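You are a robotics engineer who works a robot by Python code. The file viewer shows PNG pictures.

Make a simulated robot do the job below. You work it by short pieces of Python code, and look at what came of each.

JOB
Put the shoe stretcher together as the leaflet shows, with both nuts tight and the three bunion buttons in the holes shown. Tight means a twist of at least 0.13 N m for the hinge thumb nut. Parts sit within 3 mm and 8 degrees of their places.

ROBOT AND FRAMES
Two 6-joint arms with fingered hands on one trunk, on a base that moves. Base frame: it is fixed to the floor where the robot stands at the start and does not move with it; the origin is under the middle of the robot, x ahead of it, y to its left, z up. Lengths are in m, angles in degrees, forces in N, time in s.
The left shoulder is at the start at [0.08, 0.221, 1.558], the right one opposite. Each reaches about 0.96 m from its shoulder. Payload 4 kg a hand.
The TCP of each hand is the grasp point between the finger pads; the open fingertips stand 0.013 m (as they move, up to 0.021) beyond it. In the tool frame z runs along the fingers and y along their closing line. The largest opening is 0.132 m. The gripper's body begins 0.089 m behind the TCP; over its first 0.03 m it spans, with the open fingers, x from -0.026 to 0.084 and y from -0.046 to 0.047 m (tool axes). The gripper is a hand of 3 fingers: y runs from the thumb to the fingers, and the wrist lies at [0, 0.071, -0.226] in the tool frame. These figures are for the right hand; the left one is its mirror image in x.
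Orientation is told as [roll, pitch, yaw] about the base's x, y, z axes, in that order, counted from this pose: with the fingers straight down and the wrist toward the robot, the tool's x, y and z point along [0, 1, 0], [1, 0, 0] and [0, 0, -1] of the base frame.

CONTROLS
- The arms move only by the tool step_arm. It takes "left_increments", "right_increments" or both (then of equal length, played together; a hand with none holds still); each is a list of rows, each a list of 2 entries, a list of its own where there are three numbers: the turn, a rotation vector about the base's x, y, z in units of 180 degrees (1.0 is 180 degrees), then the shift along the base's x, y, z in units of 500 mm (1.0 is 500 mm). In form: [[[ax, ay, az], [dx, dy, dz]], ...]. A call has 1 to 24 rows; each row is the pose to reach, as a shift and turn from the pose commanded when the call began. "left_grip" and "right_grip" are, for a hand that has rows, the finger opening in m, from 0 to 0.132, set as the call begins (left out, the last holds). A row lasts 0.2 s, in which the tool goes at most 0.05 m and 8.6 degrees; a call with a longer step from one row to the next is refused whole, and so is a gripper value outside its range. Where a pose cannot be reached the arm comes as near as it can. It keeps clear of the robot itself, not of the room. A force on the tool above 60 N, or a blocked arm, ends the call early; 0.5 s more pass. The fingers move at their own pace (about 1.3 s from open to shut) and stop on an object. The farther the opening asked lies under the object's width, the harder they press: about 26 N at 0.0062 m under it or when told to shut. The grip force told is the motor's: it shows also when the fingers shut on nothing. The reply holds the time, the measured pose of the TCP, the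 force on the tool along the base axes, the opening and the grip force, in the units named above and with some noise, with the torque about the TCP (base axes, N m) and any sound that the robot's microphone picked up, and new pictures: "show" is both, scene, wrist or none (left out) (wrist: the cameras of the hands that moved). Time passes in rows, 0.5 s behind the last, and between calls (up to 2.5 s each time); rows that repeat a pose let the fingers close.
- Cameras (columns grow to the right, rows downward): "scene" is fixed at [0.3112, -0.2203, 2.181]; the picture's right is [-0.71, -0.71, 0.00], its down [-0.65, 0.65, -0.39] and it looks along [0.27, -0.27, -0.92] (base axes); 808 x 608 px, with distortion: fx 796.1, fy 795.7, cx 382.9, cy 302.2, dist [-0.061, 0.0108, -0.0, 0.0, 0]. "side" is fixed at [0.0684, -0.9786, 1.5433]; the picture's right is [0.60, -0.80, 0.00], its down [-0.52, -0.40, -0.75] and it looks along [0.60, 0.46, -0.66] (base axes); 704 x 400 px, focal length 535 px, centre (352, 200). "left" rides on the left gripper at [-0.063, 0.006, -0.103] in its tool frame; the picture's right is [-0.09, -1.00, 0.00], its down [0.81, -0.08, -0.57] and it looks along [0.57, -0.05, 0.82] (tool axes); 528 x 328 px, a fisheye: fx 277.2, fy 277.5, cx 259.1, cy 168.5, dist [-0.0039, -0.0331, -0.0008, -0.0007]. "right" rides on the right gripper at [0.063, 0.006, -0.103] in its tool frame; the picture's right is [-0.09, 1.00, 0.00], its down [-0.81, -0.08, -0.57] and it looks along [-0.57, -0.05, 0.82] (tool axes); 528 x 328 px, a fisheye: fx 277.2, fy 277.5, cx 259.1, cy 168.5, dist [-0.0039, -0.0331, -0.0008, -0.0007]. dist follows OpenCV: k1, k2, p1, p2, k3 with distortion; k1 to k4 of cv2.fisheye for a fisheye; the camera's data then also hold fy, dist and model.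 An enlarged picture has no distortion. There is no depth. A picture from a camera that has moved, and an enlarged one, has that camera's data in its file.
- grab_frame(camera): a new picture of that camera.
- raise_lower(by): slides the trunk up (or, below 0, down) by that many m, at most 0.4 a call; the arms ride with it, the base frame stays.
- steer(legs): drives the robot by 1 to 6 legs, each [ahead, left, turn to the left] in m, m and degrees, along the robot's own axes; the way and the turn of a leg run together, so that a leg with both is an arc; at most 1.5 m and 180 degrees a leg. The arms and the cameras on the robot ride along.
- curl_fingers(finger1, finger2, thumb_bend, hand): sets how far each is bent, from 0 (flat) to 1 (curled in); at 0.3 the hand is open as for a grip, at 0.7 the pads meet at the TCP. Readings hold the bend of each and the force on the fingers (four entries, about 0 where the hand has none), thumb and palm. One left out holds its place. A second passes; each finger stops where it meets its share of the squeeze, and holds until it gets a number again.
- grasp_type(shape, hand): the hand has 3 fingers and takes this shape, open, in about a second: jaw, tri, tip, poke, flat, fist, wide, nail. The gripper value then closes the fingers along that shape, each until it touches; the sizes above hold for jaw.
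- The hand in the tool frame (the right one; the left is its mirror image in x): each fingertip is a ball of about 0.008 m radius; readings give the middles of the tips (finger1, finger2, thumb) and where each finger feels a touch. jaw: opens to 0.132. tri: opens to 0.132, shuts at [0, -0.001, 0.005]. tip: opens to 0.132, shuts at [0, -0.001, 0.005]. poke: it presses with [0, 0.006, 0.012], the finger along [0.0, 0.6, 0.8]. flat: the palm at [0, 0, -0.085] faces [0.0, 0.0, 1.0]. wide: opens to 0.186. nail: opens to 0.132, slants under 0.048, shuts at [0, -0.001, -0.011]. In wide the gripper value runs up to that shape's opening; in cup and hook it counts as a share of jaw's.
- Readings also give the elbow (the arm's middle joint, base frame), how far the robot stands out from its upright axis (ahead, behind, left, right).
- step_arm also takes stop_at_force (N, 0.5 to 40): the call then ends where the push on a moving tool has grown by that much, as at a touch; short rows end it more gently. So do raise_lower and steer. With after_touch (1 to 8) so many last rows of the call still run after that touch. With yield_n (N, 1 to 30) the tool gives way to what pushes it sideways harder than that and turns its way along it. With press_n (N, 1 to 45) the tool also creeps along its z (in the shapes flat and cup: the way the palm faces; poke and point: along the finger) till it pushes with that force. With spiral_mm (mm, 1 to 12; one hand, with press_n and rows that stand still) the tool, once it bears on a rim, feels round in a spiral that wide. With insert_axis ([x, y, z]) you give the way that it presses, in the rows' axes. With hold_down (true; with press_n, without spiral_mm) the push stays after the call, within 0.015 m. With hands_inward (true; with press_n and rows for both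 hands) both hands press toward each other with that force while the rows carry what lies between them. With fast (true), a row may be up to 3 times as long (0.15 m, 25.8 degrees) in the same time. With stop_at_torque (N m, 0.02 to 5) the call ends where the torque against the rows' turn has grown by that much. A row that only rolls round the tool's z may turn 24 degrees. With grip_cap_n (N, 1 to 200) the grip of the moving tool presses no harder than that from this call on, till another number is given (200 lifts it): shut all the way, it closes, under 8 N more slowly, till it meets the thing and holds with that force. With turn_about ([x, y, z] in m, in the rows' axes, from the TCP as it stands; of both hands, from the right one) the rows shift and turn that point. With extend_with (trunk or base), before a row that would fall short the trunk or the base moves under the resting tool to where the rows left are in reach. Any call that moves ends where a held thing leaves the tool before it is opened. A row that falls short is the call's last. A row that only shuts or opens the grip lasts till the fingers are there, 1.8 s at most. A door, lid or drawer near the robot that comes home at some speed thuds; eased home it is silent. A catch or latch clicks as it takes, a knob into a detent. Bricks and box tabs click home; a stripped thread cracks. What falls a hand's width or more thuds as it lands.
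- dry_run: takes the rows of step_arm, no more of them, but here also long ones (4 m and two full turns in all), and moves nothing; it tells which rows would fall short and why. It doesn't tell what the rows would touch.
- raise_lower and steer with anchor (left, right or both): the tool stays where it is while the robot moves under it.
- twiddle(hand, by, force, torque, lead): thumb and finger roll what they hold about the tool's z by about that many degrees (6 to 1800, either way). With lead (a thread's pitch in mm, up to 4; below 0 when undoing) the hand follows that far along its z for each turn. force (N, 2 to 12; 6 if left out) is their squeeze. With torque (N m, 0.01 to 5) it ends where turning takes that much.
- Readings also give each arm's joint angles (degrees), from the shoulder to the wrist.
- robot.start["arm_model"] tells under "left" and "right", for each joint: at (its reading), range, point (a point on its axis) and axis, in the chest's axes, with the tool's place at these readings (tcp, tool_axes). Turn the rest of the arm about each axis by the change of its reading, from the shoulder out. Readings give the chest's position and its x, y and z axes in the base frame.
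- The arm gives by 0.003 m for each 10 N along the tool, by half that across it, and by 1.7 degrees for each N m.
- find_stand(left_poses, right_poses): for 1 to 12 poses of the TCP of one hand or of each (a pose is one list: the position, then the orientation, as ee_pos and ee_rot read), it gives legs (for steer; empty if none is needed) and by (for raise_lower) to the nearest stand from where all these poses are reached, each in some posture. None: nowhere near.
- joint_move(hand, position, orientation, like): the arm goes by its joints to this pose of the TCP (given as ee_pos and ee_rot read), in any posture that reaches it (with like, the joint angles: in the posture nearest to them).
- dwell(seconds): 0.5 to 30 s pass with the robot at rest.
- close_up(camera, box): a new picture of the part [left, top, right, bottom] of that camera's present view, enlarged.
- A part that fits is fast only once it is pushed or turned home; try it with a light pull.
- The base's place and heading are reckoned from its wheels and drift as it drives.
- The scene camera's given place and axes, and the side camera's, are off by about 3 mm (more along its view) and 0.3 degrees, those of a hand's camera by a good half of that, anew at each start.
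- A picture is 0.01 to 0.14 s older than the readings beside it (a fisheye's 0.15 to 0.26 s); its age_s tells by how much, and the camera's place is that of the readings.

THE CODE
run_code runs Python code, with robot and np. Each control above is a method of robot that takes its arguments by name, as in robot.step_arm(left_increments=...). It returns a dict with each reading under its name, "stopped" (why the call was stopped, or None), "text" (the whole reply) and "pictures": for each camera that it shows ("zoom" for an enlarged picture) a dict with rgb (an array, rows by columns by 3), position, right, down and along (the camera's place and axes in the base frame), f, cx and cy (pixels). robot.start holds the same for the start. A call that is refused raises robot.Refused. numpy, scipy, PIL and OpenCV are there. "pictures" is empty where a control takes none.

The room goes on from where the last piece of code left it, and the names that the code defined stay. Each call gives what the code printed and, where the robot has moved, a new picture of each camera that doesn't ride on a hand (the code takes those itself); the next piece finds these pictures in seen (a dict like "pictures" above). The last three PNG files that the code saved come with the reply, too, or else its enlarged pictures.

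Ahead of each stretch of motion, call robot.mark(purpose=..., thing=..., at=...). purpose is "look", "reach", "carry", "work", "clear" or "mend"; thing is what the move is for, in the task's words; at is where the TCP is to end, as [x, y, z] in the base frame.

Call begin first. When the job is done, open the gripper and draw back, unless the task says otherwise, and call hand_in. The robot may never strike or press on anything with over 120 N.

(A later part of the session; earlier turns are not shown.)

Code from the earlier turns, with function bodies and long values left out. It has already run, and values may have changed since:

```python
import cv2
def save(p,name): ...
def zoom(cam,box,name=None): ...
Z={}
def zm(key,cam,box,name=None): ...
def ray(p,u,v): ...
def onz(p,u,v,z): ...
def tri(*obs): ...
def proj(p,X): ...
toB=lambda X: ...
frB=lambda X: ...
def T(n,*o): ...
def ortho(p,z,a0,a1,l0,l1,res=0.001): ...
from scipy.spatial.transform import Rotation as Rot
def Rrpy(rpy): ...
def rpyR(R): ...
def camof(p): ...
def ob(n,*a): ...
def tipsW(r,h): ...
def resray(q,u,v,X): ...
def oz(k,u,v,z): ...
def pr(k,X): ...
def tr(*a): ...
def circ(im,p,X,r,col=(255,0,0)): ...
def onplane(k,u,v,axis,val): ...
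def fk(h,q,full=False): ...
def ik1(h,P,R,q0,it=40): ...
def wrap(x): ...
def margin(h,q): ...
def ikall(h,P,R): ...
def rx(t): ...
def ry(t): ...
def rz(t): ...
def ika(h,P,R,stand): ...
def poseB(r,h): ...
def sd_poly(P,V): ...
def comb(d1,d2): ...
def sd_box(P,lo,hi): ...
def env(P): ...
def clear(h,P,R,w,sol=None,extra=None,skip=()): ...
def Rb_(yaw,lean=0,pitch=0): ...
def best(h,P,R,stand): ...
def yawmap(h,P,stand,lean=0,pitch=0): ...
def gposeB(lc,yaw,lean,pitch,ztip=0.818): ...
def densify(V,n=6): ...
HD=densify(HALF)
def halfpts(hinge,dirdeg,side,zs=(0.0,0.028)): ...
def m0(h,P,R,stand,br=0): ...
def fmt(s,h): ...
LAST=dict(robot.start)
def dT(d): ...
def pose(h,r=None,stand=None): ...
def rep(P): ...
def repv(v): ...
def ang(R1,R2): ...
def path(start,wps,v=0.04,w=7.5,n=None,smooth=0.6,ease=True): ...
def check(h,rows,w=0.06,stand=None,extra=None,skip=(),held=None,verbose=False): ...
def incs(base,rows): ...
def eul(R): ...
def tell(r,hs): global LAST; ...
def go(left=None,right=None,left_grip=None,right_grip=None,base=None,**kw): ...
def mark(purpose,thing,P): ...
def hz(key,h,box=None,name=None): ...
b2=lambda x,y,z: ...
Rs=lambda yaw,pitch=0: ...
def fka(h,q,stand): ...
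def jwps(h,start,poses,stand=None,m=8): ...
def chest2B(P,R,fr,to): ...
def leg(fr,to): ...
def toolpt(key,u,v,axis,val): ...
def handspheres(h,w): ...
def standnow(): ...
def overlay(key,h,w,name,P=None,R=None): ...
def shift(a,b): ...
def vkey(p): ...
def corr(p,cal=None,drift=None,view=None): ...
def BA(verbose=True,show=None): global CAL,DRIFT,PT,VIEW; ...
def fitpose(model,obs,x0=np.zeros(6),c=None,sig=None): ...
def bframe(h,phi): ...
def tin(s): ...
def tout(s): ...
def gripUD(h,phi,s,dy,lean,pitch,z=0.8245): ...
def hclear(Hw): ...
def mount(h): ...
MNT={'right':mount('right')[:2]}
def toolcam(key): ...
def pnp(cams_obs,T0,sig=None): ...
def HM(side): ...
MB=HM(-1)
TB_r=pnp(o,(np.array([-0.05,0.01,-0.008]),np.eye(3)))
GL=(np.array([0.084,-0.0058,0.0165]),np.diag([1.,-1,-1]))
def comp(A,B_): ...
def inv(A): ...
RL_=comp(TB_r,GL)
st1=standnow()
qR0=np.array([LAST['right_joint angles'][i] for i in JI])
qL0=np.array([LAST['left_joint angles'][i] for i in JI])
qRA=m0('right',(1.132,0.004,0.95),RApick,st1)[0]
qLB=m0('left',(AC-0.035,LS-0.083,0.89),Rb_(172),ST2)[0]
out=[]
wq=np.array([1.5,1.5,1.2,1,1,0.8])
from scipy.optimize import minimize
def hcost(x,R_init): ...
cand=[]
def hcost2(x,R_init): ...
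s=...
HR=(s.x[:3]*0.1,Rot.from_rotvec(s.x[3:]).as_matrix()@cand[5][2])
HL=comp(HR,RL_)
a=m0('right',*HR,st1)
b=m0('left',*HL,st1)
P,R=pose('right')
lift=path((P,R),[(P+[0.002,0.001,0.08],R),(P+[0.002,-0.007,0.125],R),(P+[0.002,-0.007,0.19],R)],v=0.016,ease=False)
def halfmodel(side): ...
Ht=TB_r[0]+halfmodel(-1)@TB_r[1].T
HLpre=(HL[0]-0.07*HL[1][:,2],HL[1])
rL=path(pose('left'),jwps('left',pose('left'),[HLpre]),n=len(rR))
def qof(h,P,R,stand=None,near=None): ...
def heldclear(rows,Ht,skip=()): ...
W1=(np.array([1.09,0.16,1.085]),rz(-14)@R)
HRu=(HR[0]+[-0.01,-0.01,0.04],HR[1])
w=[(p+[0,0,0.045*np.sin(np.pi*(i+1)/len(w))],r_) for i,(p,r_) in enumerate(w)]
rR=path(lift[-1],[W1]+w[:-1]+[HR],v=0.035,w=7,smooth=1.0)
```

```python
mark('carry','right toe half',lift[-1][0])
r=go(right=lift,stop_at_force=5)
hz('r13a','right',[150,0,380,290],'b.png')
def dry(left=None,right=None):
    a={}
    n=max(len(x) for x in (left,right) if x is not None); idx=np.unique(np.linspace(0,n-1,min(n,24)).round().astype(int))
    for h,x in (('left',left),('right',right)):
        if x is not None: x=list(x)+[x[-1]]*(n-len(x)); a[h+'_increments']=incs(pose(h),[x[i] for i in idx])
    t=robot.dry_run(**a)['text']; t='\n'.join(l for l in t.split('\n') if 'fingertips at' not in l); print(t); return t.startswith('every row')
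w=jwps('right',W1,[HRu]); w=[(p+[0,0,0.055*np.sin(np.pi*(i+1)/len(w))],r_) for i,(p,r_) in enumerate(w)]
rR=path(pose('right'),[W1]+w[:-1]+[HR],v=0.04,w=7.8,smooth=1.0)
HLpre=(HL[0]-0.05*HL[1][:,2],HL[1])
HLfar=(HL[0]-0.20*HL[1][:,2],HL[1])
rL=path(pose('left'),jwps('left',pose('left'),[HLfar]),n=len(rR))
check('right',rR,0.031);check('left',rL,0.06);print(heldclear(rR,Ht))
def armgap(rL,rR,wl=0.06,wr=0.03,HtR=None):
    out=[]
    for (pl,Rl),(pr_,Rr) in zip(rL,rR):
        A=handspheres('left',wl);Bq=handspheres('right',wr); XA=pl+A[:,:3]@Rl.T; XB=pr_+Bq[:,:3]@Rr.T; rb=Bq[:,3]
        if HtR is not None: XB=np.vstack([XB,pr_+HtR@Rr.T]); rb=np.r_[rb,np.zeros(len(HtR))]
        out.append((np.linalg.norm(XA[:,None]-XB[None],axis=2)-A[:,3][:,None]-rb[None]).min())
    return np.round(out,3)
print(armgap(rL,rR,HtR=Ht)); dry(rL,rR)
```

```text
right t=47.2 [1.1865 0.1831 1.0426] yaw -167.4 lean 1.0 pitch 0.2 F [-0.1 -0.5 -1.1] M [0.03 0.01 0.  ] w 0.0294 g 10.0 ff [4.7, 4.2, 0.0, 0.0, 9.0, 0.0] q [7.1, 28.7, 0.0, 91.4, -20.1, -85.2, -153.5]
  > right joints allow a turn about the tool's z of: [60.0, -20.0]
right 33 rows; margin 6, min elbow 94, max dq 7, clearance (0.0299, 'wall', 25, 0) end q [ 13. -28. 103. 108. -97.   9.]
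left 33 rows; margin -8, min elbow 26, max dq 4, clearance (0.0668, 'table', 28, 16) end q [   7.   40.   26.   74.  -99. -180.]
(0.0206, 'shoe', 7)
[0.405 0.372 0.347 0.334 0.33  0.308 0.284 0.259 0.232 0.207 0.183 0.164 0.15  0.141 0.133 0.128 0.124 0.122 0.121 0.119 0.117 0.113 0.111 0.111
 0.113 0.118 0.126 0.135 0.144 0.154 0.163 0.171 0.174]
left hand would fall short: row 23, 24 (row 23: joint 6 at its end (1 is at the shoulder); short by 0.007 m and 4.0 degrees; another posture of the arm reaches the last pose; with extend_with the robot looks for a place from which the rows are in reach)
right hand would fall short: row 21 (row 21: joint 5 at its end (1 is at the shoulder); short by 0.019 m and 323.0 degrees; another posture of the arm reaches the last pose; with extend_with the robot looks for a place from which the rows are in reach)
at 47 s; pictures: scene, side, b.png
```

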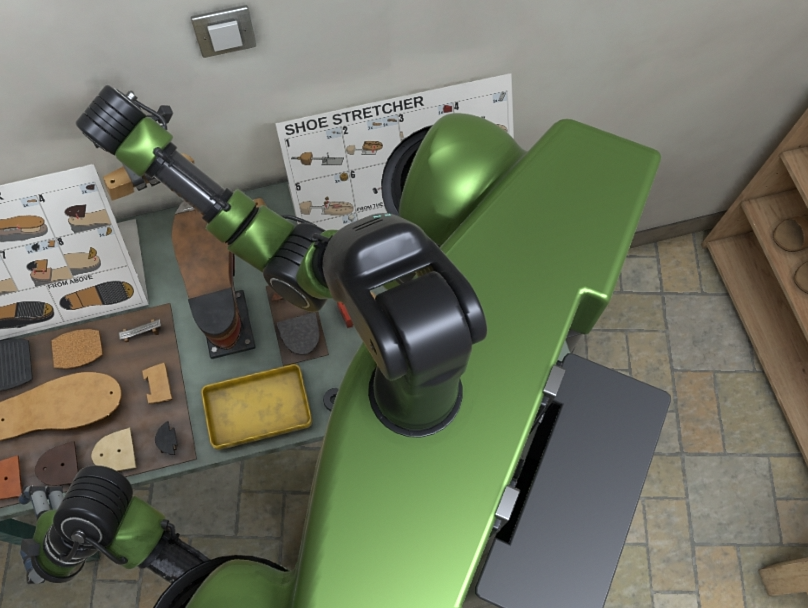

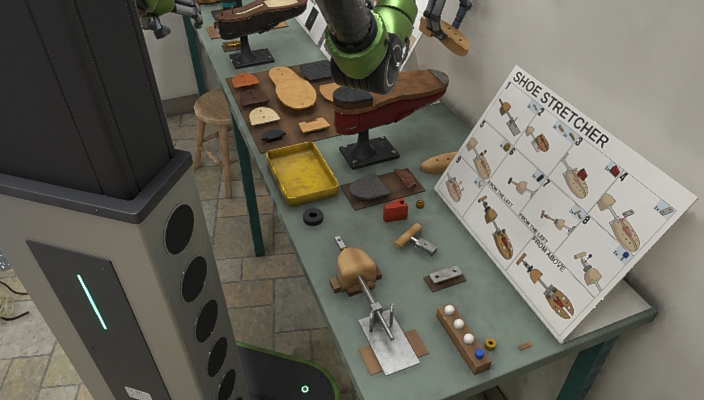

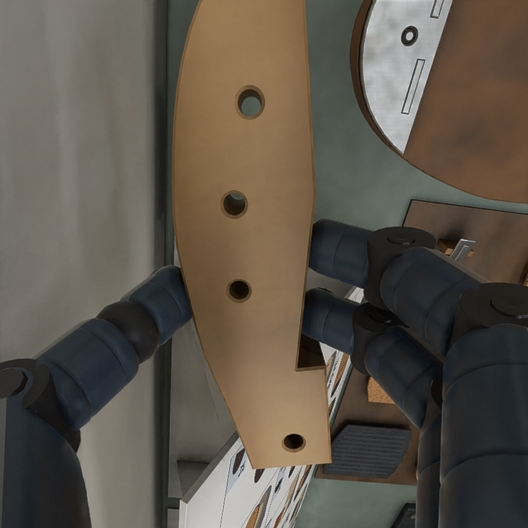

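```python
def incs(base,rows):
    P0,R0_=base; out=[];prev=np.zeros(3)
    for P,R in rows:
        rv=Rot.from_matrix(R@R0_.T).as_rotvec(); n=np.linalg.norm(rv)
        if n>1.5:
            alt=rv*(n-2*np.pi)/n
            if np.linalg.norm(alt-prev)<np.linalg.norm(rv-prev): rv=alt
        prev=rv; out.append([(repv(rv)/np.pi).tolist(),(repv(P-P0)/0.5).tolist()])
    return out
HLw=(HL[0]-0.095*HL[1][:,2],HL[1])
wl=jwps('left',pose('left'),[HLw]); wl=[(p+np.array([-0.03,0.07,0.04])*np.sin(np.pi*(i+1)/len(wl)),r_) for i,(p,r_) in enumerate(wl)]
rL=path(pose('left'),wl,n=len(rR))
check('left',rL,0.06); print(armgap(rL,rR,HtR=Ht)); dry(rL,rR)
```

```text
left 33 rows; margin 9, min elbow 64, max dq 4, clearance (0.1127, 'shoe', 28, 32) end q [  -1.   19.   64.   78.  -96. -162.]
[0.408 0.379 0.358 0.348 0.348 0.324 0.3   0.277 0.253 0.228 0.204 0.18  0.159 0.144 0.132 0.12  0.11  0.102 0.096 0.09  0.085 0.081 0.077 0.073
 0.07  0.069 0.068 0.068 0.068 0.068 0.069 0.07  0.071]
every row is in reach
at 47 s; pictures: scene, side
```

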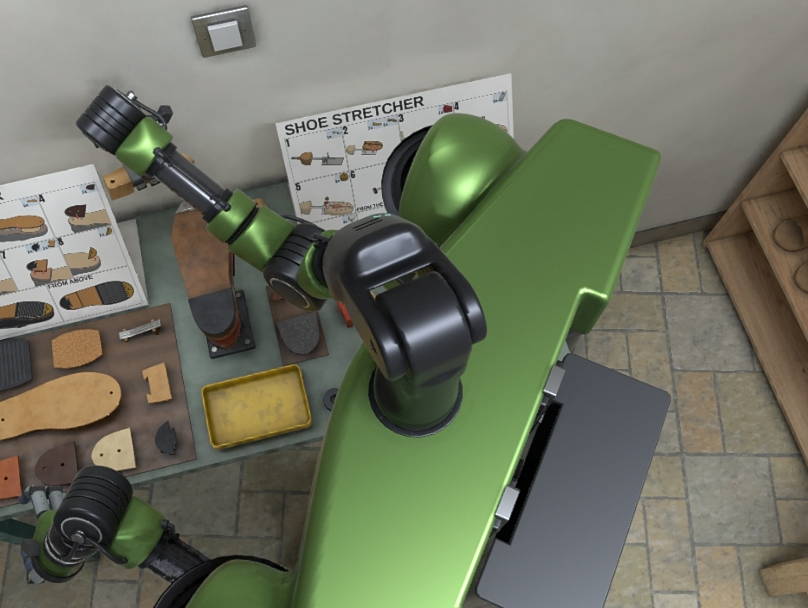

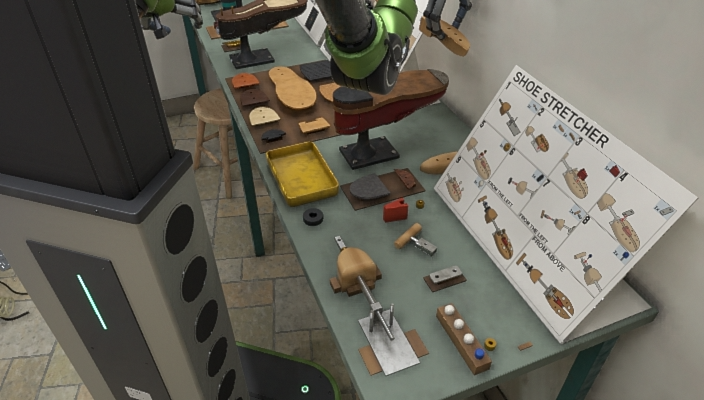

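```python
mark('mend','right toe half',HR[0])
r=go(left=rL,right=rR)
hz('r14a','right',[150,0,380,290],'a.png')
hz('l14','left',None,'b.png')
hz('l14a','left',[170,0,350,170],'c.png')
```

```text
left t=54.6 [0.7996 0.2394 1.0224] yaw -176.1 lean 97.8 pitch -7.8 F [-0.4 -0.1  0.9] M [ 0.01 -0.    0.  ] w 0.0577 g 0.1 ff [0.0, 0.1, 0.0, 0.0, 0.0, 0.1] q [-0.8, 18.4, 0.0, 65.6, 78.3, -95.6, -161.1]
right t=54.6 [0.7961 0.132  1.0083] yaw 4.6 lean -90.8 pitch 4.1 F [-0.4 -0.5 -1.2] M [-0.01 -0.01  0.02] w 0.0297 g 10.4 ff [5.5, 4.3, 0.0, 0.1, 9.2, 0.0] q [12.9, -28.6, 0.0, 104.1, 107.7, -96.9, 9.4]
  > left joints allow a turn about the tool's z of: [10.0, -50.0]
  > right joints allow a turn about the tool's z of: [70.0, -10.0]
at 55 s; pictures: scene, side, a.png, b.png, c.png
```

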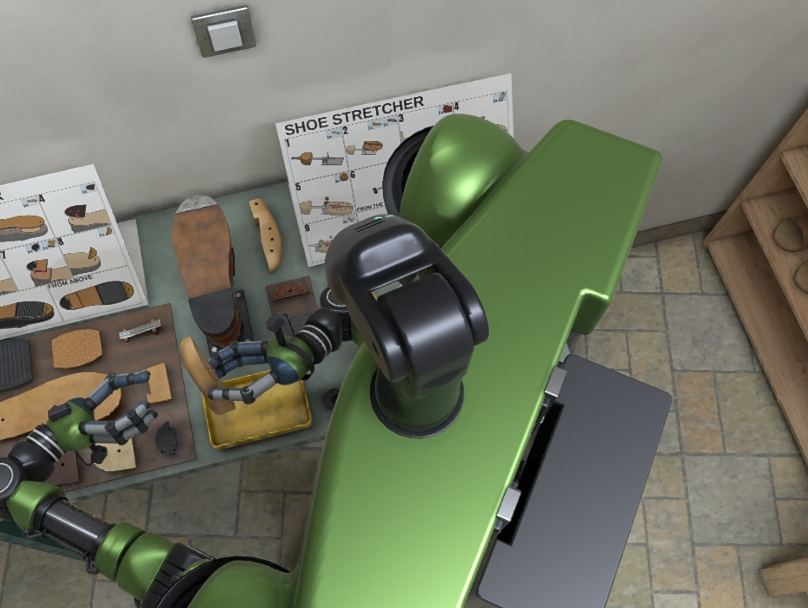

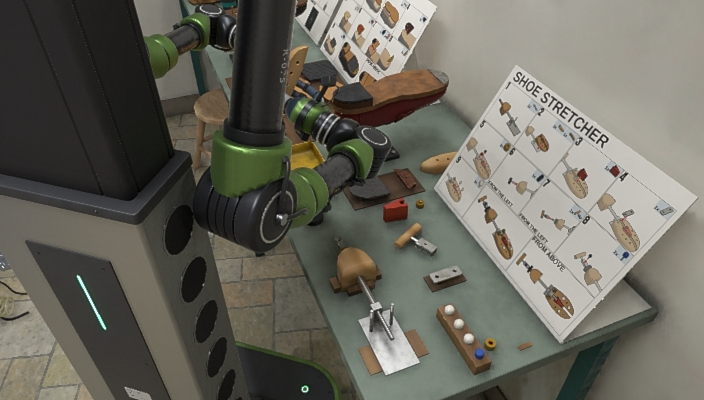

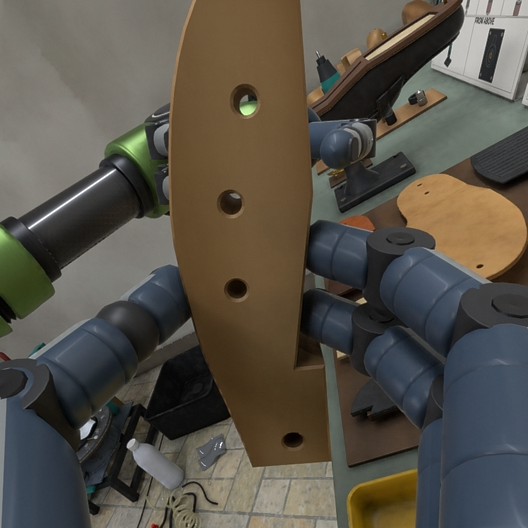

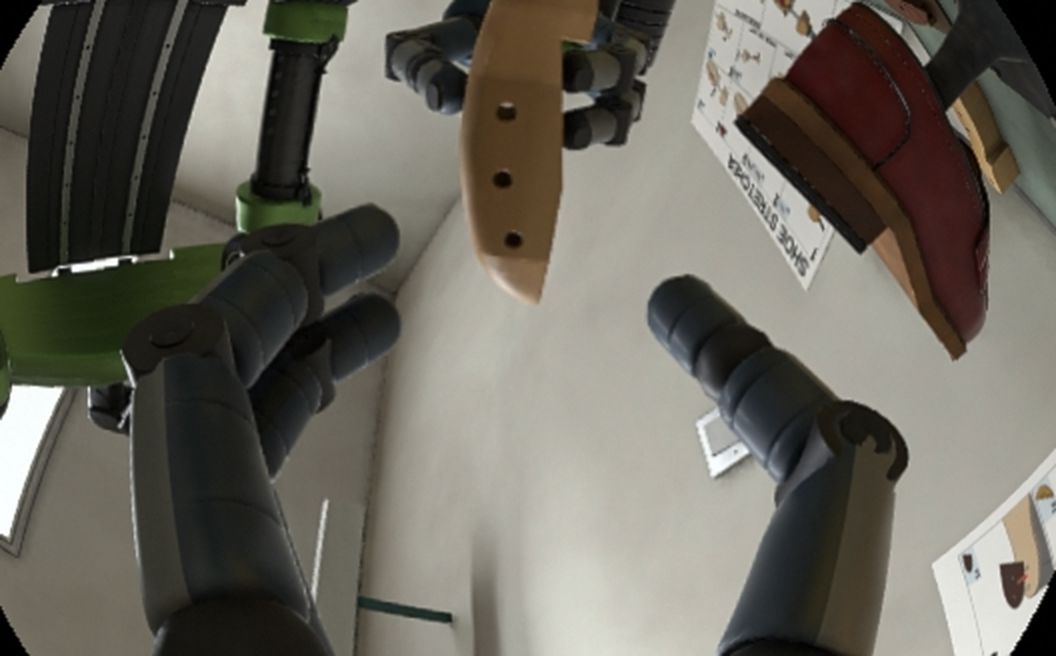

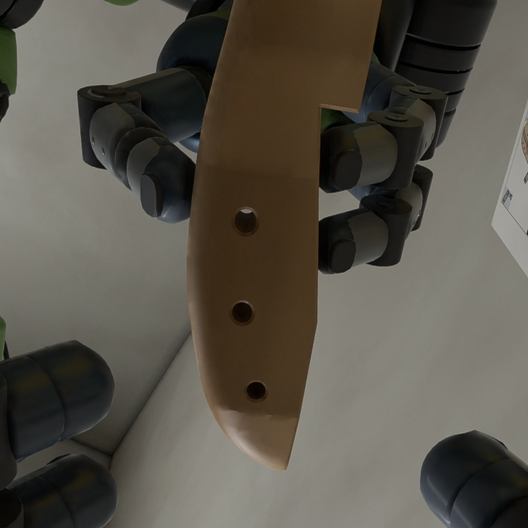

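```python
c=toolcam('r14a')
o=[(c,MB[n],u,v) for n,u,v in [('hb',293.5,440),('b1',236.5,289),('b2',231,202.5),('b3',246,100),('cib',331,460),('cob',253,466.5)]]
TB_r=pnp(o,TB_r,sig=[.002]*3+[.03]*3); print(TB_r[0],np.degrees(Rot.from_matrix(TB_r[1]).as_rotvec()))
Bw=comp(pose('right'),TB_r)
c=corr(Z['l14a'])
print(pr('l14a',[Bw[0]+Bw[1]@MB[n] for n in ('t1','t2','t3','nt','nit')]))
print(mount('left'),MNT['left'])
HL=comp(Bw,GL); print(HL[0],pose('left')[0],(HL[0]-pose('left')[0])@HL[1],ang(HL[1],pose('left')[1]))
zm('s14','scene',[150,320,270,430],'a.png')
im=Z['s14']['rgb'].copy()
for p in pr('s14',Bw[0]+halfmodel(-1)[:len(HD)]@Bw[1].T): cv2.circle(im,(int(p[0]),int(p[1])),1,(255,0,0),-1)
save(im,'a.png')
```

```text
pnp rms 0.13 mm, sd [0.1 0.1 0.2] [0.6 0.4 0.1]
[-0.0502  0.0098 -0.0141] [-0.1089 -9.5955 -2.2661]
[[240.5389 200.2324]
 [241.3379 294.0501]
 [258.7705 374.7464]
 [353.9095  81.7613]
 [313.8453  75.2459]]
(array([-0.0627,  0.0054, -0.1038]), array([[-0.0931,  0.8153,  0.5716],
       [-0.9957, -0.0763, -0.0533],
       [ 0.0001, -0.5741,  0.8188]]), 2) (array([-0.0636,  0.0065, -0.1029]), array([[-0.0931,  0.8144,  0.5728],
       [-0.9957, -0.0765, -0.0531],
       [ 0.0005, -0.5753,  0.818 ]]))
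[0.81   0.1488 1.034 ] [0.7996 0.2394 1.0224] [-0.0022  0.0026  0.0919] 0.7852468571889505
at 55 s; pictures: a.png
```

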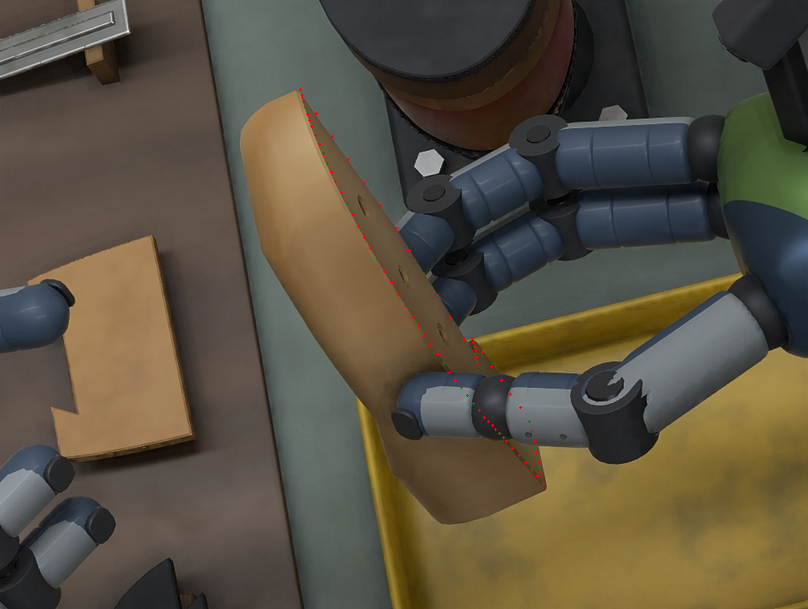

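```python
GL2=(np.array([0.087,-0.0058,0.017]),np.diag([1.,-1,-1])); HL=comp(Bw,GL2)
rL=path(pose('left'),[(HL[0]-0.035*HL[1][:,2],HL[1]),HL],v=0.015); check('left',rL,0.058)
mark('mend','right toe half',HL[0])
go(left=rL)
hz('l15a','left',[150,0,380,290],'a.png');hz('r15a','right',[150,0,380,290],'b.png')
zm('s15','scene',[150,320,270,430],'c.png')
```

```text
left 8 rows; margin 11, min elbow 66, max dq 3, clearance (0.0652, 'shoe', 26, 7) end q [ -10.    8.   81.   79.  -87. -154.]
left t=56.7 [0.8112 0.1506 1.0368] yaw -175.5 lean 97.8 pitch -8.3 F [ 0.7  1.2 -0.4] M [ 0.02  0.04 -0.01] w 0.0577 g 0.1 ff [0.0, 0.0, 0.0, 0.0, 0.1, 0.1] q [-9.5, 8.0, 0.0, 82.2, 79.2, -87.8, -153.4]
  > left joints allow a turn about the tool's z of: [10.0, -60.0]
at 57 s; pictures: scene, side, a.png, b.png, c.png
```

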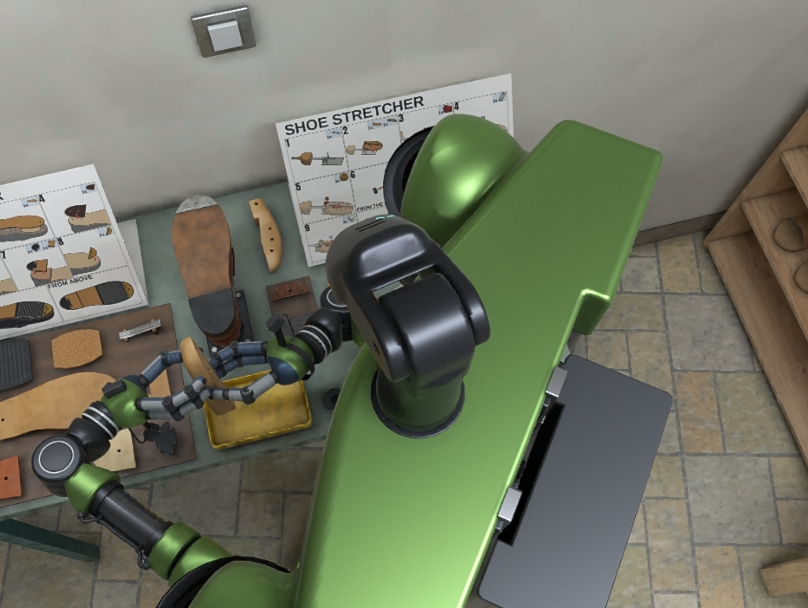

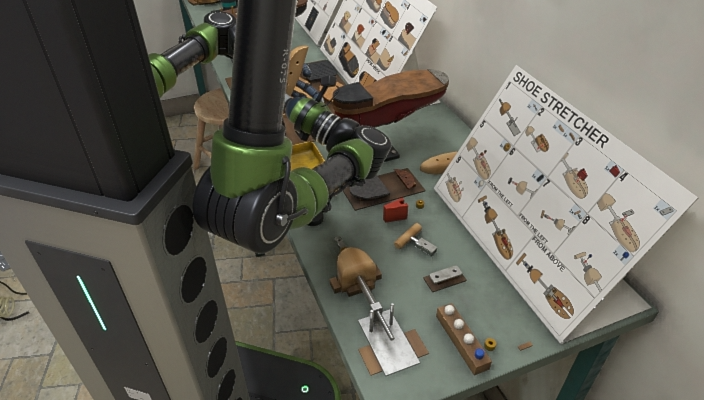

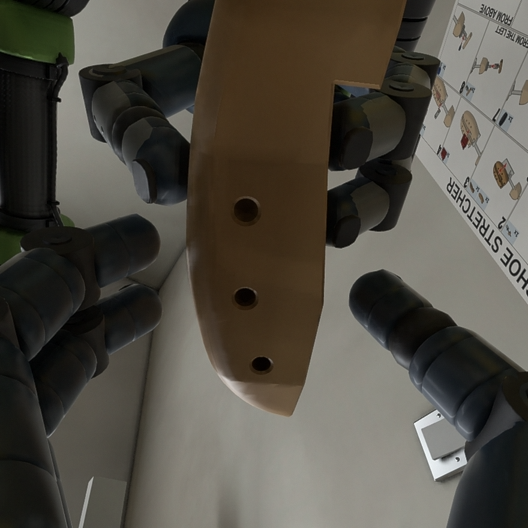

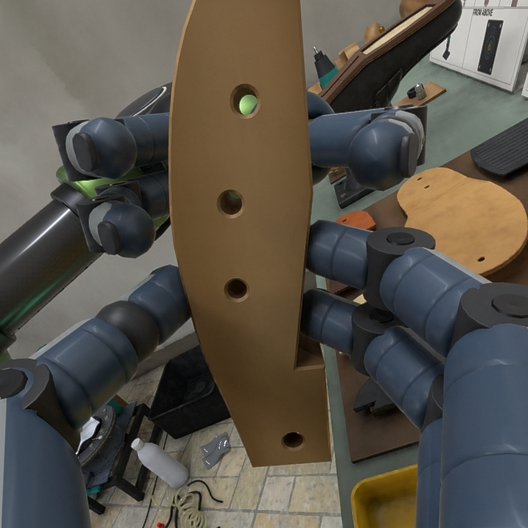

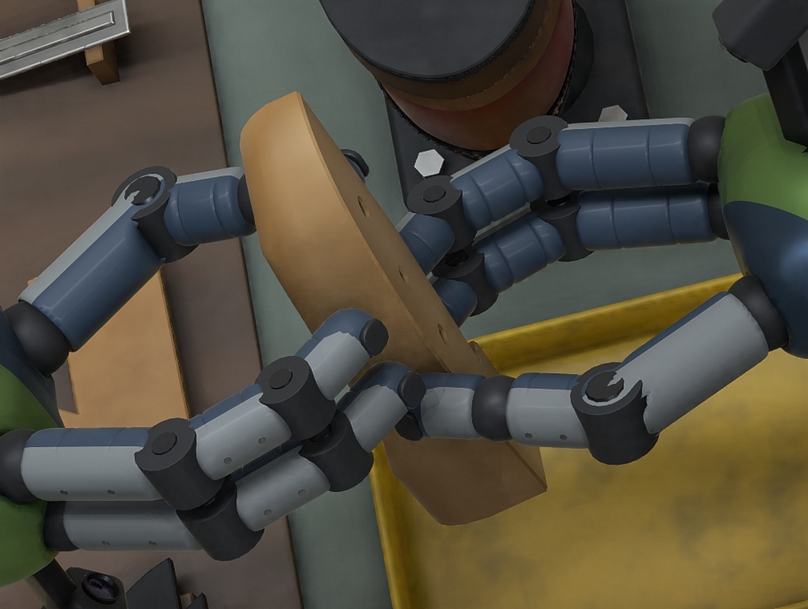

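```python
c=toolcam('l15a')
o=[(c,MB[n],u,v) for n,u,v in [('t1',246,210),('t2',245,298),('t3',262,365),('nt',382,89),('nit',333,81)]]
TB_l=pnp(o,inv(GL2),sig=[.004]*3+[.03]*3); print(inv(TB_l)[0],np.degrees(Rot.from_matrix(inv(TB_l)[1]@GL2[1].T).as_rotvec()))
go(left=[pose('left')]*2,left_grip=0.0,grip_cap_n=11)
print(LAST['left_fingertips'],LAST['right_finger forces'],LAST['right_force'],LAST['right_moment'])
hz('l16a','left',[150,0,380,290],'a.png');hz('r16a','right',[150,0,380,290],'b.png')
```

```text
pnp rms 0.11 mm, sd [0.4 0.7 0.9] [1.4 0.5 0.2]
[ 0.0851 -0.0066  0.0186] [-1.5606  1.1751  0.4196]
left t=58.6 [0.8111 0.1505 1.0368] yaw -175.6 lean 97.9 pitch -8.3 F [ 0.4 -0.6  0.2] M [ 0.01 -0.03  0.01] w 0.0327 g 10.9 ff [5.2, 4.8, 0.1, 0.0, 9.5, 0.0] q [-9.5, 8.0, 0.0, 82.2, 79.2, -87.8, -153.4]
  > left joints allow a turn about the tool's z of: [10.0, -60.0]
[[-0.0118, 0.0253, 0.0052], [0.0117, 0.0219, 0.0048], [0.0006, -0.0251, 0.0027]] [5.7, 5.1, 0.0, 0.0, 9.6, 0.0] [0.4, 0.2, -1.8] [0.01, 0.01, 0.03]
at 59 s; pictures: scene, side, a.png, b.png
```

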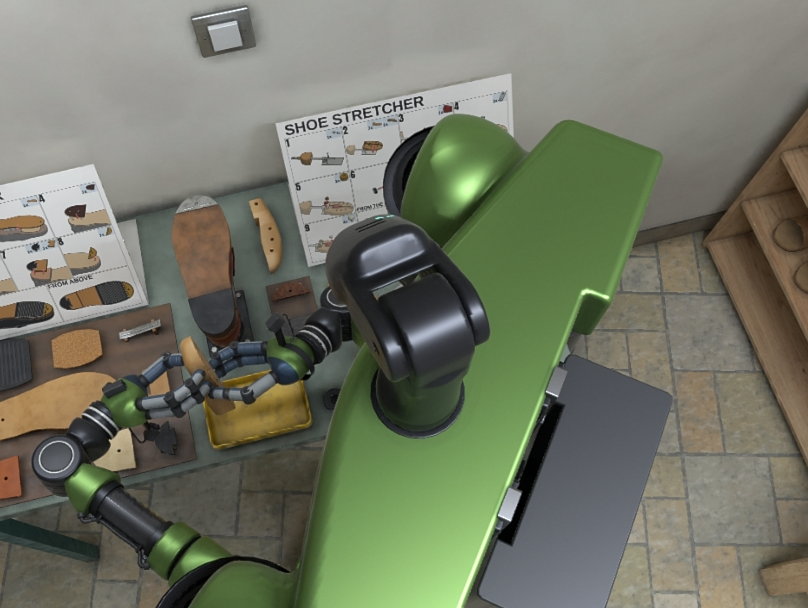

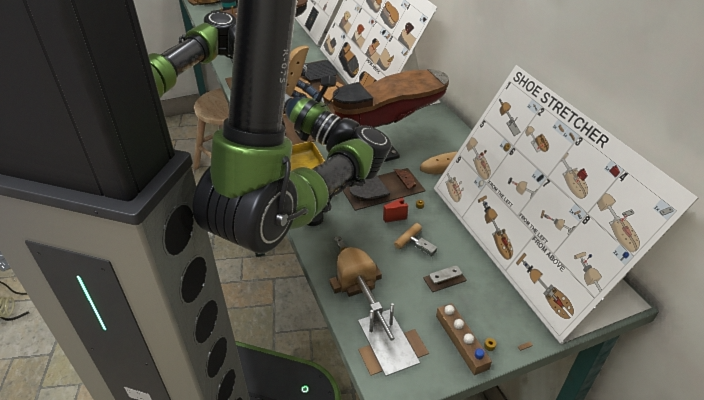

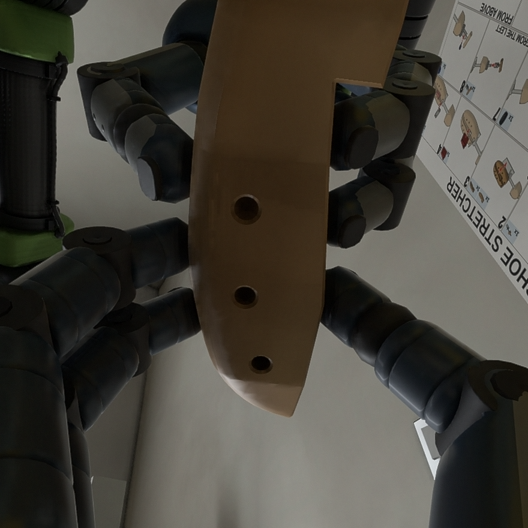

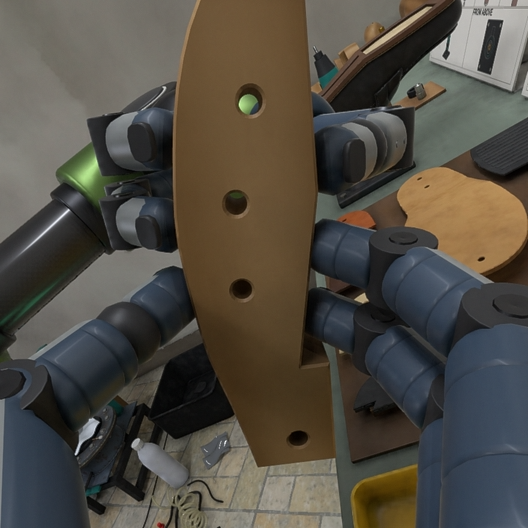

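```python
p0=pose('right'); pb=(p0[0]-0.045*p0[1][:,2],p0[1])
rr=[p0]*2+path(p0,[pb],v=0.02); check('right',rr,0.058)
mark('clear','right toe half',pb[0])
go(right=rr,right_grip=0.058)
print(LAST['left_finger forces'],LAST['left_fingertips'])
hz('l17a','left',[150,0,380,290],'a.png')
hA=np.array([1.195,0.0143,0.8002]); RA=rz(183.76)
def GA(lean): # right TCP in A's frame
    R=ry(lean)@rz(-6)@np.array([[1.,0,0],[0,-1,0],[0,0,-1]]); mid=np.array([0.064,(0.0268-0.0098)/2,0.0125]); return mid-0.005*R[:,2],R
for ln in (0,8,14):
    g=comp((hA,RA),GA(ln)); print(ln,g[0],eul(g[1]),[fmt(m0('right',g[0]+[0,0,dz],g[1],st1),'right') for dz in (0,0.05,0.1)],clear('right',*g,0.056,skip=('table',)),clear('right',g[0]+[0,0,0.06],g[1],0.056,skip=('table',)))
```

```text
right 6 rows; margin 5, min elbow 103, max dq 5, clearance (0.0455, 'shoe', 13, 0) end q [  27.  -31.  105.  105. -110.   12.]
right t=60.6 [0.796  0.1281 1.0092] yaw 4.6 lean -90.9 pitch 4.1 F [-0.2 -0.3  0.2] M [ 0.03 -0.01  0.01] w 0.0579 g 0.2 ff [0.1, 0.0, 0.1, 0.1, 0.0, 0.1] q [13.7, -28.9, 0.0, 104.2, 107.5, -97.7, 9.4]
  > right hand out of reach, approached as far as the arm can: row 3 (row 3: the arm would meet the robot's body; short by 0.006 m and 0.0 degrees)
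  > right joints allow a turn about the tool's z of: [70.0, 0.0]
[5.3, 4.8, 0.1, 0.0, 10.9, 0.0] [[-0.0118, 0.0253, 0.0052], [0.0117, 0.0219, 0.0048], [-0.0003, -0.0252, 0.0035]]
0 [1.1317 0.0016 0.8177] yaw 87.8 lean -0.0 pitch -0.0 ['  4[  17   17   71  -34 -111  -59]', ' -2[  17   16   80  -36 -118  -65]', ' -9[  17   17   88  -39 -124  -70]'] (-0.0078, 'leaf', 25) (-0.0078, 'leaf', 25)
8 [1.131  0.0016 0.8177] yaw 87.8 lean -0.5 pitch -8.0 ['  7[  15   12   77  -36 -107  -54]', '  0[  15   12   86  -38 -114  -60]', ' -5[  15   12   94  -41 -121  -66]'] (-0.0082, 'leaf', 25) (-0.0082, 'leaf', 25)
14 [1.1305 0.0015 0.8176] yaw 87.9 lean -0.9 pitch -14.0 [' 10[  13    9   81  -38 -105  -50]', '  3[  13    8   90  -40 -111  -56]', ' -2[  13    9   97  -42 -117  -61]'] (-0.0086, 'leaf', 25) (-0.0079, 'leaf', 25)
at 61 s; pictures: scene, side, a.png
```

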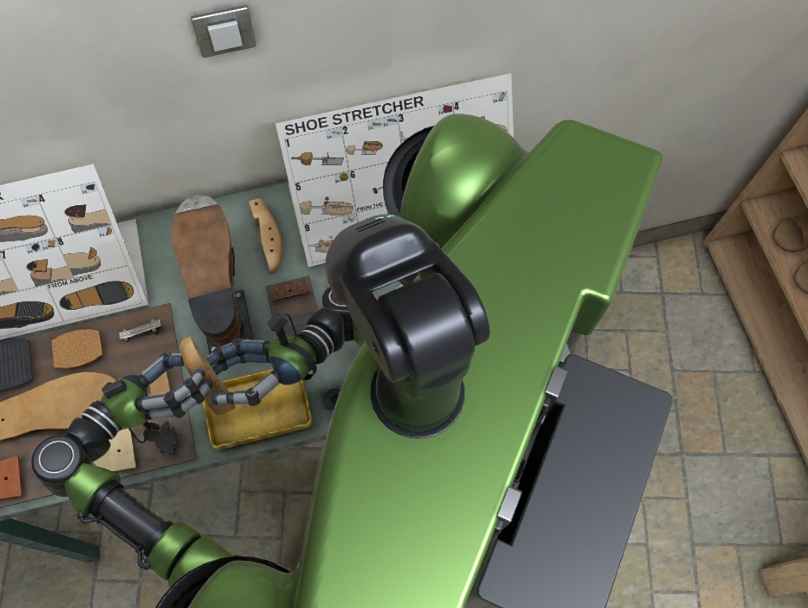

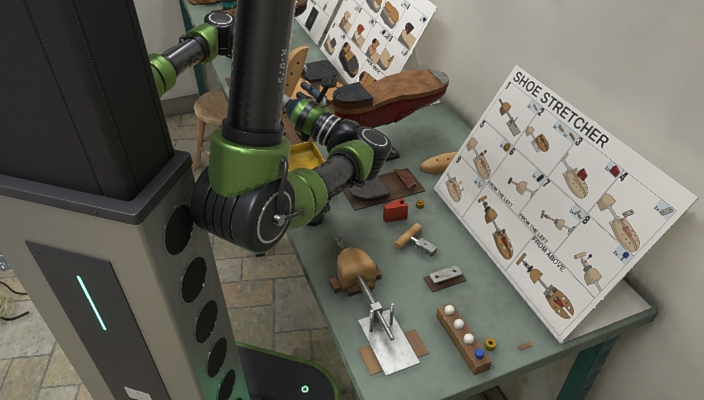

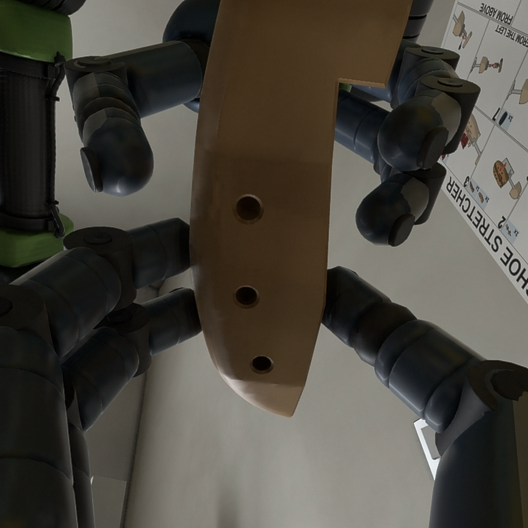

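```python
def hs_off(h,w,off):
    S=handspheres(h,w); S2=handspheres(h,w+2*off); S3=handspheres(h,max(w-2*off,0)); S[11:23]=S3[11:23]; S[23:]=S2[23:]; return S
gA=comp((hA,RA),GA(9)); gA=(gA[0]+0.009*gA[1][:,1],gA[1]); print(gA[0],eul(gA[1]))
for dz,tilt in ((0,0),(0.03,3),(0.05,6),(0.07,9),(0.09,12),(0.12,16),(0.15,20),(0.18,24)):
    Rz_=ry(-tilt)@gA[1]; res=[]
    for da in np.arange(0,0.061,0.01):
        for dl in np.arange(-0.006,0.016,0.003):
            P=gA[0]+[da,dl,dz]; res.append((clear('right',P,Rz_,0.062,skip=('table',)),round(da,3),round(dl,3),P))
    res.sort(key=lambda x:-x[0][0]+0.1*x[1]); print(dz,tilt,[x[:3] for x in res[:3]],fmt(m0('right',res[0][3],Rz_,st1),'right'))
```

```text
[1.1313 0.0106 0.8178] yaw 87.8 lean -0.6 pitch -9.0
0 0 [((0.0084, 'shoe', 1), np.float64(0.06), np.float64(0.009)), ((0.0061, 'shoe', 1), np.float64(0.05), np.float64(0.006)), ((0.0067, 'shoe', 1), np.float64(0.06), np.float64(0.012))]  12[  17   22   63  -36 -102  -53]
0.03 3 [((0.0146, 'shoe', 9), np.float64(0.06), np.float64(0.015)), ((0.0123, 'leaf', 25), np.float64(0.05), np.float64(0.012)), ((0.0115, 'shoe', 5), np.float64(0.05), np.float64(0.015))]   9[  16   20   71  -38 -105  -54]
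0.05 6 [((0.0141, 'shoe', 7), np.float64(0.06), np.float64(0.015)), ((0.0123, 'leaf', 25), np.float64(0.06), np.float64(0.012)), ((0.0108, 'shoe', 5), np.float64(0.05), np.float64(0.012))]   8[  15   18   76  -40 -107  -54]
0.07 9 [((0.0111, 'shoe', 13), np.float64(0.06), np.float64(0.012)), ((0.0096, 'shoe', 13), np.float64(0.06), np.float64(0.015)), ((0.0093, 'leaf', 25), np.float64(0.06), np.float64(0.009))]   7[  15   16   82  -42 -108  -55]
0.09 12 [((0.0093, 'leaf', 25), np.float64(0.06), np.float64(0.009)), ((0.0089, 'shoe', 13), np.float64(0.06), np.float64(0.012)), ((0.0063, 'leaf', 25), np.float64(0.05), np.float64(0.006))]   6[  14   15   87  -44 -109  -55]
0.12 16 [((0.0091, 'shoe', 13), np.float64(0.06), np.float64(0.009)), ((0.0023, 'leaf', 26), np.float64(0.01), np.float64(-0.006)), ((0.007, 'shoe', 13), np.float64(0.06), np.float64(0.012))]   4[  13   14   92  -47 -110  -56]
0.15 20 [((0.0096, 'shoe', 14), np.float64(0.0), np.float64(-0.006)), ((0.0153, 'leaf', 25), np.float64(0.06), np.float64(0.015)), ((0.0139, 'shoe', 14), np.float64(0.05), np.float64(0.012))]   0[   8    5  108  -51 -115  -56]
0.18 24 [((0.0217, 'leaf', 28), np.float64(0.0), np.float64(-0.006)), ((0.0212, 'shoe', 16), np.float64(0.0), np.float64(-0.003)), ((0.0203, 'shoe', 16), np.float64(0.01), np.float64(0.0))]   0[   7    4  112  -55 -116  -57]
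at 61 s; pictures: none, as the robot has not moved
```

```python
LEAF=np.array([[1.051,0.7995],[1.200,1.067],[1.205,1.064],[1.057,0.803],[1.245,0.803],[1.245,0.7995]])
for ln in (0,4,9):
    for pit in (0,3):
        g=comp((hA,RA),GA(ln)); R_=rx(pit)@g[1]
        print(ln,pit,[(off,clear('right',g[0]+[0,off,0],R_,0.052,skip=('table',))) for off in (0,0.003,0.006)],fmt(m0('right',g[0],R_,st1),'right'))
g=comp((hA,RA),GA(4))
for dz in (0.0,0.01,0.02,0.03,0.045,0.06,0.09,0.12,0.15):
    R_=ry(-dz*110)@g[1]; line=[]
    for da in (0,0.015,0.03,0.045,0.06):
        b=max((clear('right',g[0]+[da,dl,dz],R_,0.052,skip=('table',))[0],round(dl,3)) for dl in np.arange(-0.003,0.025,0.003)); line.append('%5.1f@%2d'%(b[0]*1000,b[1]*1000))
    print(dz,line,fmt(m0('right',g[0]+[0.045,0.015,dz],R_,st1),'right'))
```

```text
0 0 [(0, (0.0066, 'leaf', 3)), (0.003, (0.0073, 'shoe', 1)), (0.006, (0.0055, 'shoe', 1))]   4[  17   17   71  -34 -111  -59]
0 3 [(0, (0.0007, 'leaf', 3)), (0.003, (0.0037, 'leaf', 3)), (0.006, (0.0067, 'leaf', 3))]   5[  18   15   74  -31 -109  -60]
4 0 [(0, (0.0061, 'leaf', 3)), (0.003, (0.0061, 'shoe', 1)), (0.006, (0.0044, 'shoe', 1))]   5[  16   14   75  -35 -109  -57]
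4 3 [(0, (0.0002, 'leaf', 3)), (0.003, (0.0032, 'leaf', 3)), (0.006, (0.0062, 'leaf', 3))]   7[  17   13   77  -33 -108  -58]
9 0 [(0, (0.0054, 'shoe', 1)), (0.003, (0.0036, 'shoe', 1)), (0.006, (0.002, 'shoe', 1))]   7[  15   11   78  -36 -107  -54]
9 3 [(0, (0.0012, 'leaf', 3)), (0.003, (0.004, 'leaf', 3)), (0.006, (0.0069, 'leaf', 3))]   9[  16   10   80  -34 -106  -54]
0.0 ['  6.1@ 3', '  7.9@ 3', ' 11.8@ 3', ' 18.3@ 3', ' 19.8@12']   9[  18   22   63  -35 -105  -56]
0.01 [' 11.3@ 6', ' 12.1@ 6', ' 14.5@ 9', ' 20.2@ 9', ' 22.1@15']   8[  17   21   66  -35 -106  -57]
0.02 ['  9.0@ 9', ' 13.4@ 9', ' 16.2@12', ' 21.8@12', ' 24.4@15']   7[  17   21   69  -36 -108  -57]
0.03 ['  6.2@ 9', ' 13.1@ 6', ' 15.1@ 9', ' 20.8@15', ' 24.6@15']   6[  17   20   72  -37 -109  -57]
0.045 [' -1.0@ 6', '  6.5@ 3', ' 12.5@ 6', ' 18.1@12', ' 23.4@15']   5[  16   19   76  -38 -110  -58]
0.06 [' -1.7@ 6', '  1.4@ 6', '  8.5@ 3', ' 15.2@ 9', ' 21.3@15']   3[  16   18   79  -39 -111  -59]
0.09 ['  2.0@ 3', ' -1.1@ 9', '  2.1@ 9', ' 10.3@ 9', ' 18.9@12']   1[  15   16   86  -42 -113  -60]
0.12 ['  5.8@ 0', '  4.9@ 3', '  2.9@ 9', '  7.3@15', ' 14.2@18']   0[  14   15   92  -44 -115  -61]
0.15 [' 15.2@ 0', ' 12.3@ 6', ' 13.4@12', ' 14.8@21', ' 16.3@24']  -1[  13   15   97  -47 -117  -63]
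at 61 s; pictures: none, as the robot has not moved
```

```python
gA=comp((hA,RA),GA(5)); gA=(gA[0]+[0,0.002,0],gA[1])
def Aw(da,dl,dz,tilt): return (gA[0]+[da,dl,dz],ry(-tilt)@gA[1])
HvA=Aw(0.055,0.016,0.165,24)
print(fmt(m0('right',*HvA,st1),'right'),clear('right',*HvA,0.052))
p0=pose('right')
w=jwps('right',p0,[HvA],m=12)
w=[(p+np.array([0,0,0.085])*np.sin(np.pi*((i+1)/len(w))**0.8)**0.7,r_) for i,(p,r_) in enumerate(w[:-1])]+[HvA]
rR=[p0]*2+path(p0,w,v=0.04,w=7.8,smooth=1.0)
check('right',rR,0.052,verbose=True)
c=toolcam('l17a')
o=[(c,MB[n],u,v) for n,u,v in [('t1',248.5,208),('t2',246,296),('t3',262,364.5),('nt',386,86),('nit',337.5,78.5)]]
TB_l=pnp(o,TB_l,sig=[.004]*3+[.03]*3); HtL=TB_l[0]+halfmodel(-1)@TB_l[1].T
def chestpose(x,y,z,yaw,stand,lean=0,pitch=0):
    Q=rz(stand[2]); return np.array([stand[0],stand[1],0])+Q@[x,y,z],Q@Rb_(yaw,lean,pitch)
CL=chestpose(0.50,0.14,1.03,-160,st1,0,-10); print(CL[0],fmt(m0('left',*CL,st1),'left'))
pl=pose('left'); pb=(pl[0]-0.05*pl[1][:,2],pl[1])
rL=path(pl,[pb]+jwps('left',pb,[CL]),v=0.03,w=7); check('left',rL,0.033); print(heldclear(rL,HtL))
n=max(len(rL),len(rR)); pad=lambda x:list(x)+[x[-1]]*(n-len(x))
def armgap2(rL,rR,wl,wr,HtL=None,HtR=None):
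    out=[]
    for (pl,Rl),(pr_,Rr) in zip(rL,rR):
        A=handspheres('left',wl);Bq=handspheres('right',wr); XA=pl+A[:,:3]@Rl.T; XB=pr_+Bq[:,:3]@Rr.T; rb=Bq[:,3]; ra=A[:,3]
        if HtR is not None: XB=np.vstack([XB,pr_+HtR@Rr.T]); rb=np.r_[rb,np.zeros(len(HtR))]
        if HtL is not None: XA=np.vstack([XA,pl+HtL@Rl.T]); ra=np.r_[ra,np.zeros(len(HtL))]
        out.append((np.linalg.norm(XA[:,None]-XB[None],axis=2)-ra[:,None]-rb[None]).min())
    return np.round(out,3)
print(armgap2(pad(rL),pad(rR),0.033,0.058,HtL)); dry(rL,rR)
```

```text
1[  11   13  100  -51 -113  -58] (0.0135, 'leaf', 25)
0 [0.796  0.1281 1.0092] [ 14. -28. 104. 108. -98.  10.] 17 (0.0475, 'shoe', 13) [ 0.62 -0.29  1.09]
1 [0.796  0.1281 1.0092] [ 14. -28. 104. 108. -98.  10.] 17 (0.0475, 'shoe', 13) [ 0.62 -0.29  1.09]
2 [0.7972 0.1317 1.0136] [ 14. -28. 106. 104. -98.  10.] 17 (0.0474, 'shoe', 13) [ 0.62 -0.28  1.09]
3 [0.8    0.138  1.0199] [ 14. -27. 110.  98. -99.  10.] 16 (0.044, 'shoe', 19) [ 0.62 -0.28  1.09]
4 [0.804  0.1435 1.0217] [  14.  -25.  112.   92. -100.   10.] 15 (0.0401, 'shoe', 19) [ 0.63 -0.28  1.09]
5 [0.8098 0.1478 1.0186] [  14.  -24.  114.   86. -101.    9.] 14 (0.036, 'shoe', 19) [ 0.64 -0.27  1.08]
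6 [0.8174 0.1511 1.0125] [  14.  -22.  115.   80. -103.    8.] 12 (0.0317, 'shoe', 19) [ 0.65 -0.26  1.08]
7 [0.827  0.1532 1.0048] [  14.  -20.  116.   74. -105.    6.] 10 (0.0284, 'shoe', 19) [ 0.66 -0.25  1.08]
8 [0.8387 0.1541 0.9962] [  14.  -18.  116.   67. -108.    3.] 7 (0.0236, 'shoe', 20) [ 0.67 -0.25  1.07]
9 [0.8523 0.1538 0.9871] [  13.  -16.  116.   61. -110.    0.] 5 (0.0157, 'shoe', 20) [ 0.68 -0.24  1.07]
10 [0.868  0.1524 0.9778] [  13.  -13.  116.   54. -112.   -3.] 3 (0.0063, 'shoe', 21) [ 0.69 -0.23  1.07]
11 [0.8858 0.1497 0.9688] [  13.  -11.  116.   47. -114.   -7.] 1 (0.0012, 'shoe', 21) [ 0.7  -0.22  1.07]
12 [0.9055 0.1458 0.9603] [  13.   -9.  115.   40. -116.  -11.] -1 (-0.0042, 'shoe', 21) [ 0.72 -0.21  1.07]
13 [0.9271 0.1406 0.9528] [  13.   -7.  115.   32. -118.  -16.] -3 (-0.0153, 'shoe', 28) [ 0.73 -0.2   1.07]
14 [0.9504 0.1342 0.9465] [  13.   -5.  114.   25. -119.  -21.] -4 (-0.0401, 'shoe', 28) [ 0.74 -0.19  1.07]
15 [0.9753 0.1265 0.9417] [  13.   -3.  113.   16. -120.  -26.] -5 (-0.0329, 'shoe', 28) [ 0.75 -0.19  1.07]
16 [1.0014 0.1175 0.9389] [  12.   -0.  112.    8. -120.  -31.] -5 (-0.0269, 'shoe', 22) [ 0.76 -0.18  1.07]
17 [1.0285 0.1071 0.9384] [  12.    2.  111.   -0. -120.  -36.] -5 (-0.03, 'shoe', 22) [ 0.77 -0.17  1.07]
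18 [1.056  0.0956 0.9403] [  12.    4.  109.   -9. -120.  -41.] -5 (-0.0295, 'shoe', 16) [ 0.78 -0.16  1.07]
19 [1.0836 0.0828 0.9448] [  12.    6.  108.  -17. -119.  -46.] -4 (-0.0287, 'shoe', 16) [ 0.79 -0.15  1.07]
20 [1.1105 0.0688 0.952 ] [  12.    8.  106.  -26. -118.  -50.] -3 (-0.0256, 'shoe', 16) [ 0.8  -0.14  1.08]
21 [1.1362 0.0539 0.9612] [  12.    9.  105.  -34. -117.  -54.] -2 (-0.0208, 'shoe', 16) [ 0.81 -0.14  1.08]
22 [1.1603 0.0382 0.9712] [  11.   11.  103.  -42. -115.  -56.] 0 (0.0, 'shoe', 15) [ 0.82 -0.13  1.08]
23 [1.1773 0.0261 0.9787] [  11.   12.  101.  -48. -114.  -58.] 1 (0.0178, 'shoe', 14) [ 0.82 -0.12  1.08]
24 [1.1863 0.0196 0.9827] [  11.   13.  100.  -51. -113.  -58.] 2 (0.0135, 'leaf', 25) [ 0.83 -0.12  1.09]
right 25 rows; margin -5, min elbow 100, max dq 8, clearance (-0.0401, 'shoe', 28, 14) end q [  11.   13.  100.  -51. -113.  -58.]
pnp rms 0.07 mm, sd [0.4 0.7 0.9] [1.4 0.5 0.2]
[0.7171 0.3545 1.03  ]  20[ -19    0  127  -26  -84 -148]
left 19 rows; margin 15, min elbow 75, max dq 7, clearance (0.0794, 'shoe', 26, 0) end q [ -19.   -0.  127.  -26.  -83. -148.]
(0.0689, 'shoe', 6)
[0.008 0.027 0.032 0.024 0.012 0.01  0.016 0.029 0.038 0.046 0.066 0.092 0.125 0.155 0.191 0.231 0.273 0.3   0.324 0.327 0.329 0.332 0.336 0.34
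 0.342]
right hand would fall short: row 4, 5, 6, 7, 8, 9, 10, 11, 12, 13, 14, 15, 16, 17, 18, 19, 20, 21, 22, 23, 24 (row 4: the arm would meet the robot's body; short by 0.005 m and 4.0 degrees; another posture of the arm reaches the last pose; with extend_with the robot looks for a place from which the rows are in reach)
at 61 s; pictures: scene, side
```

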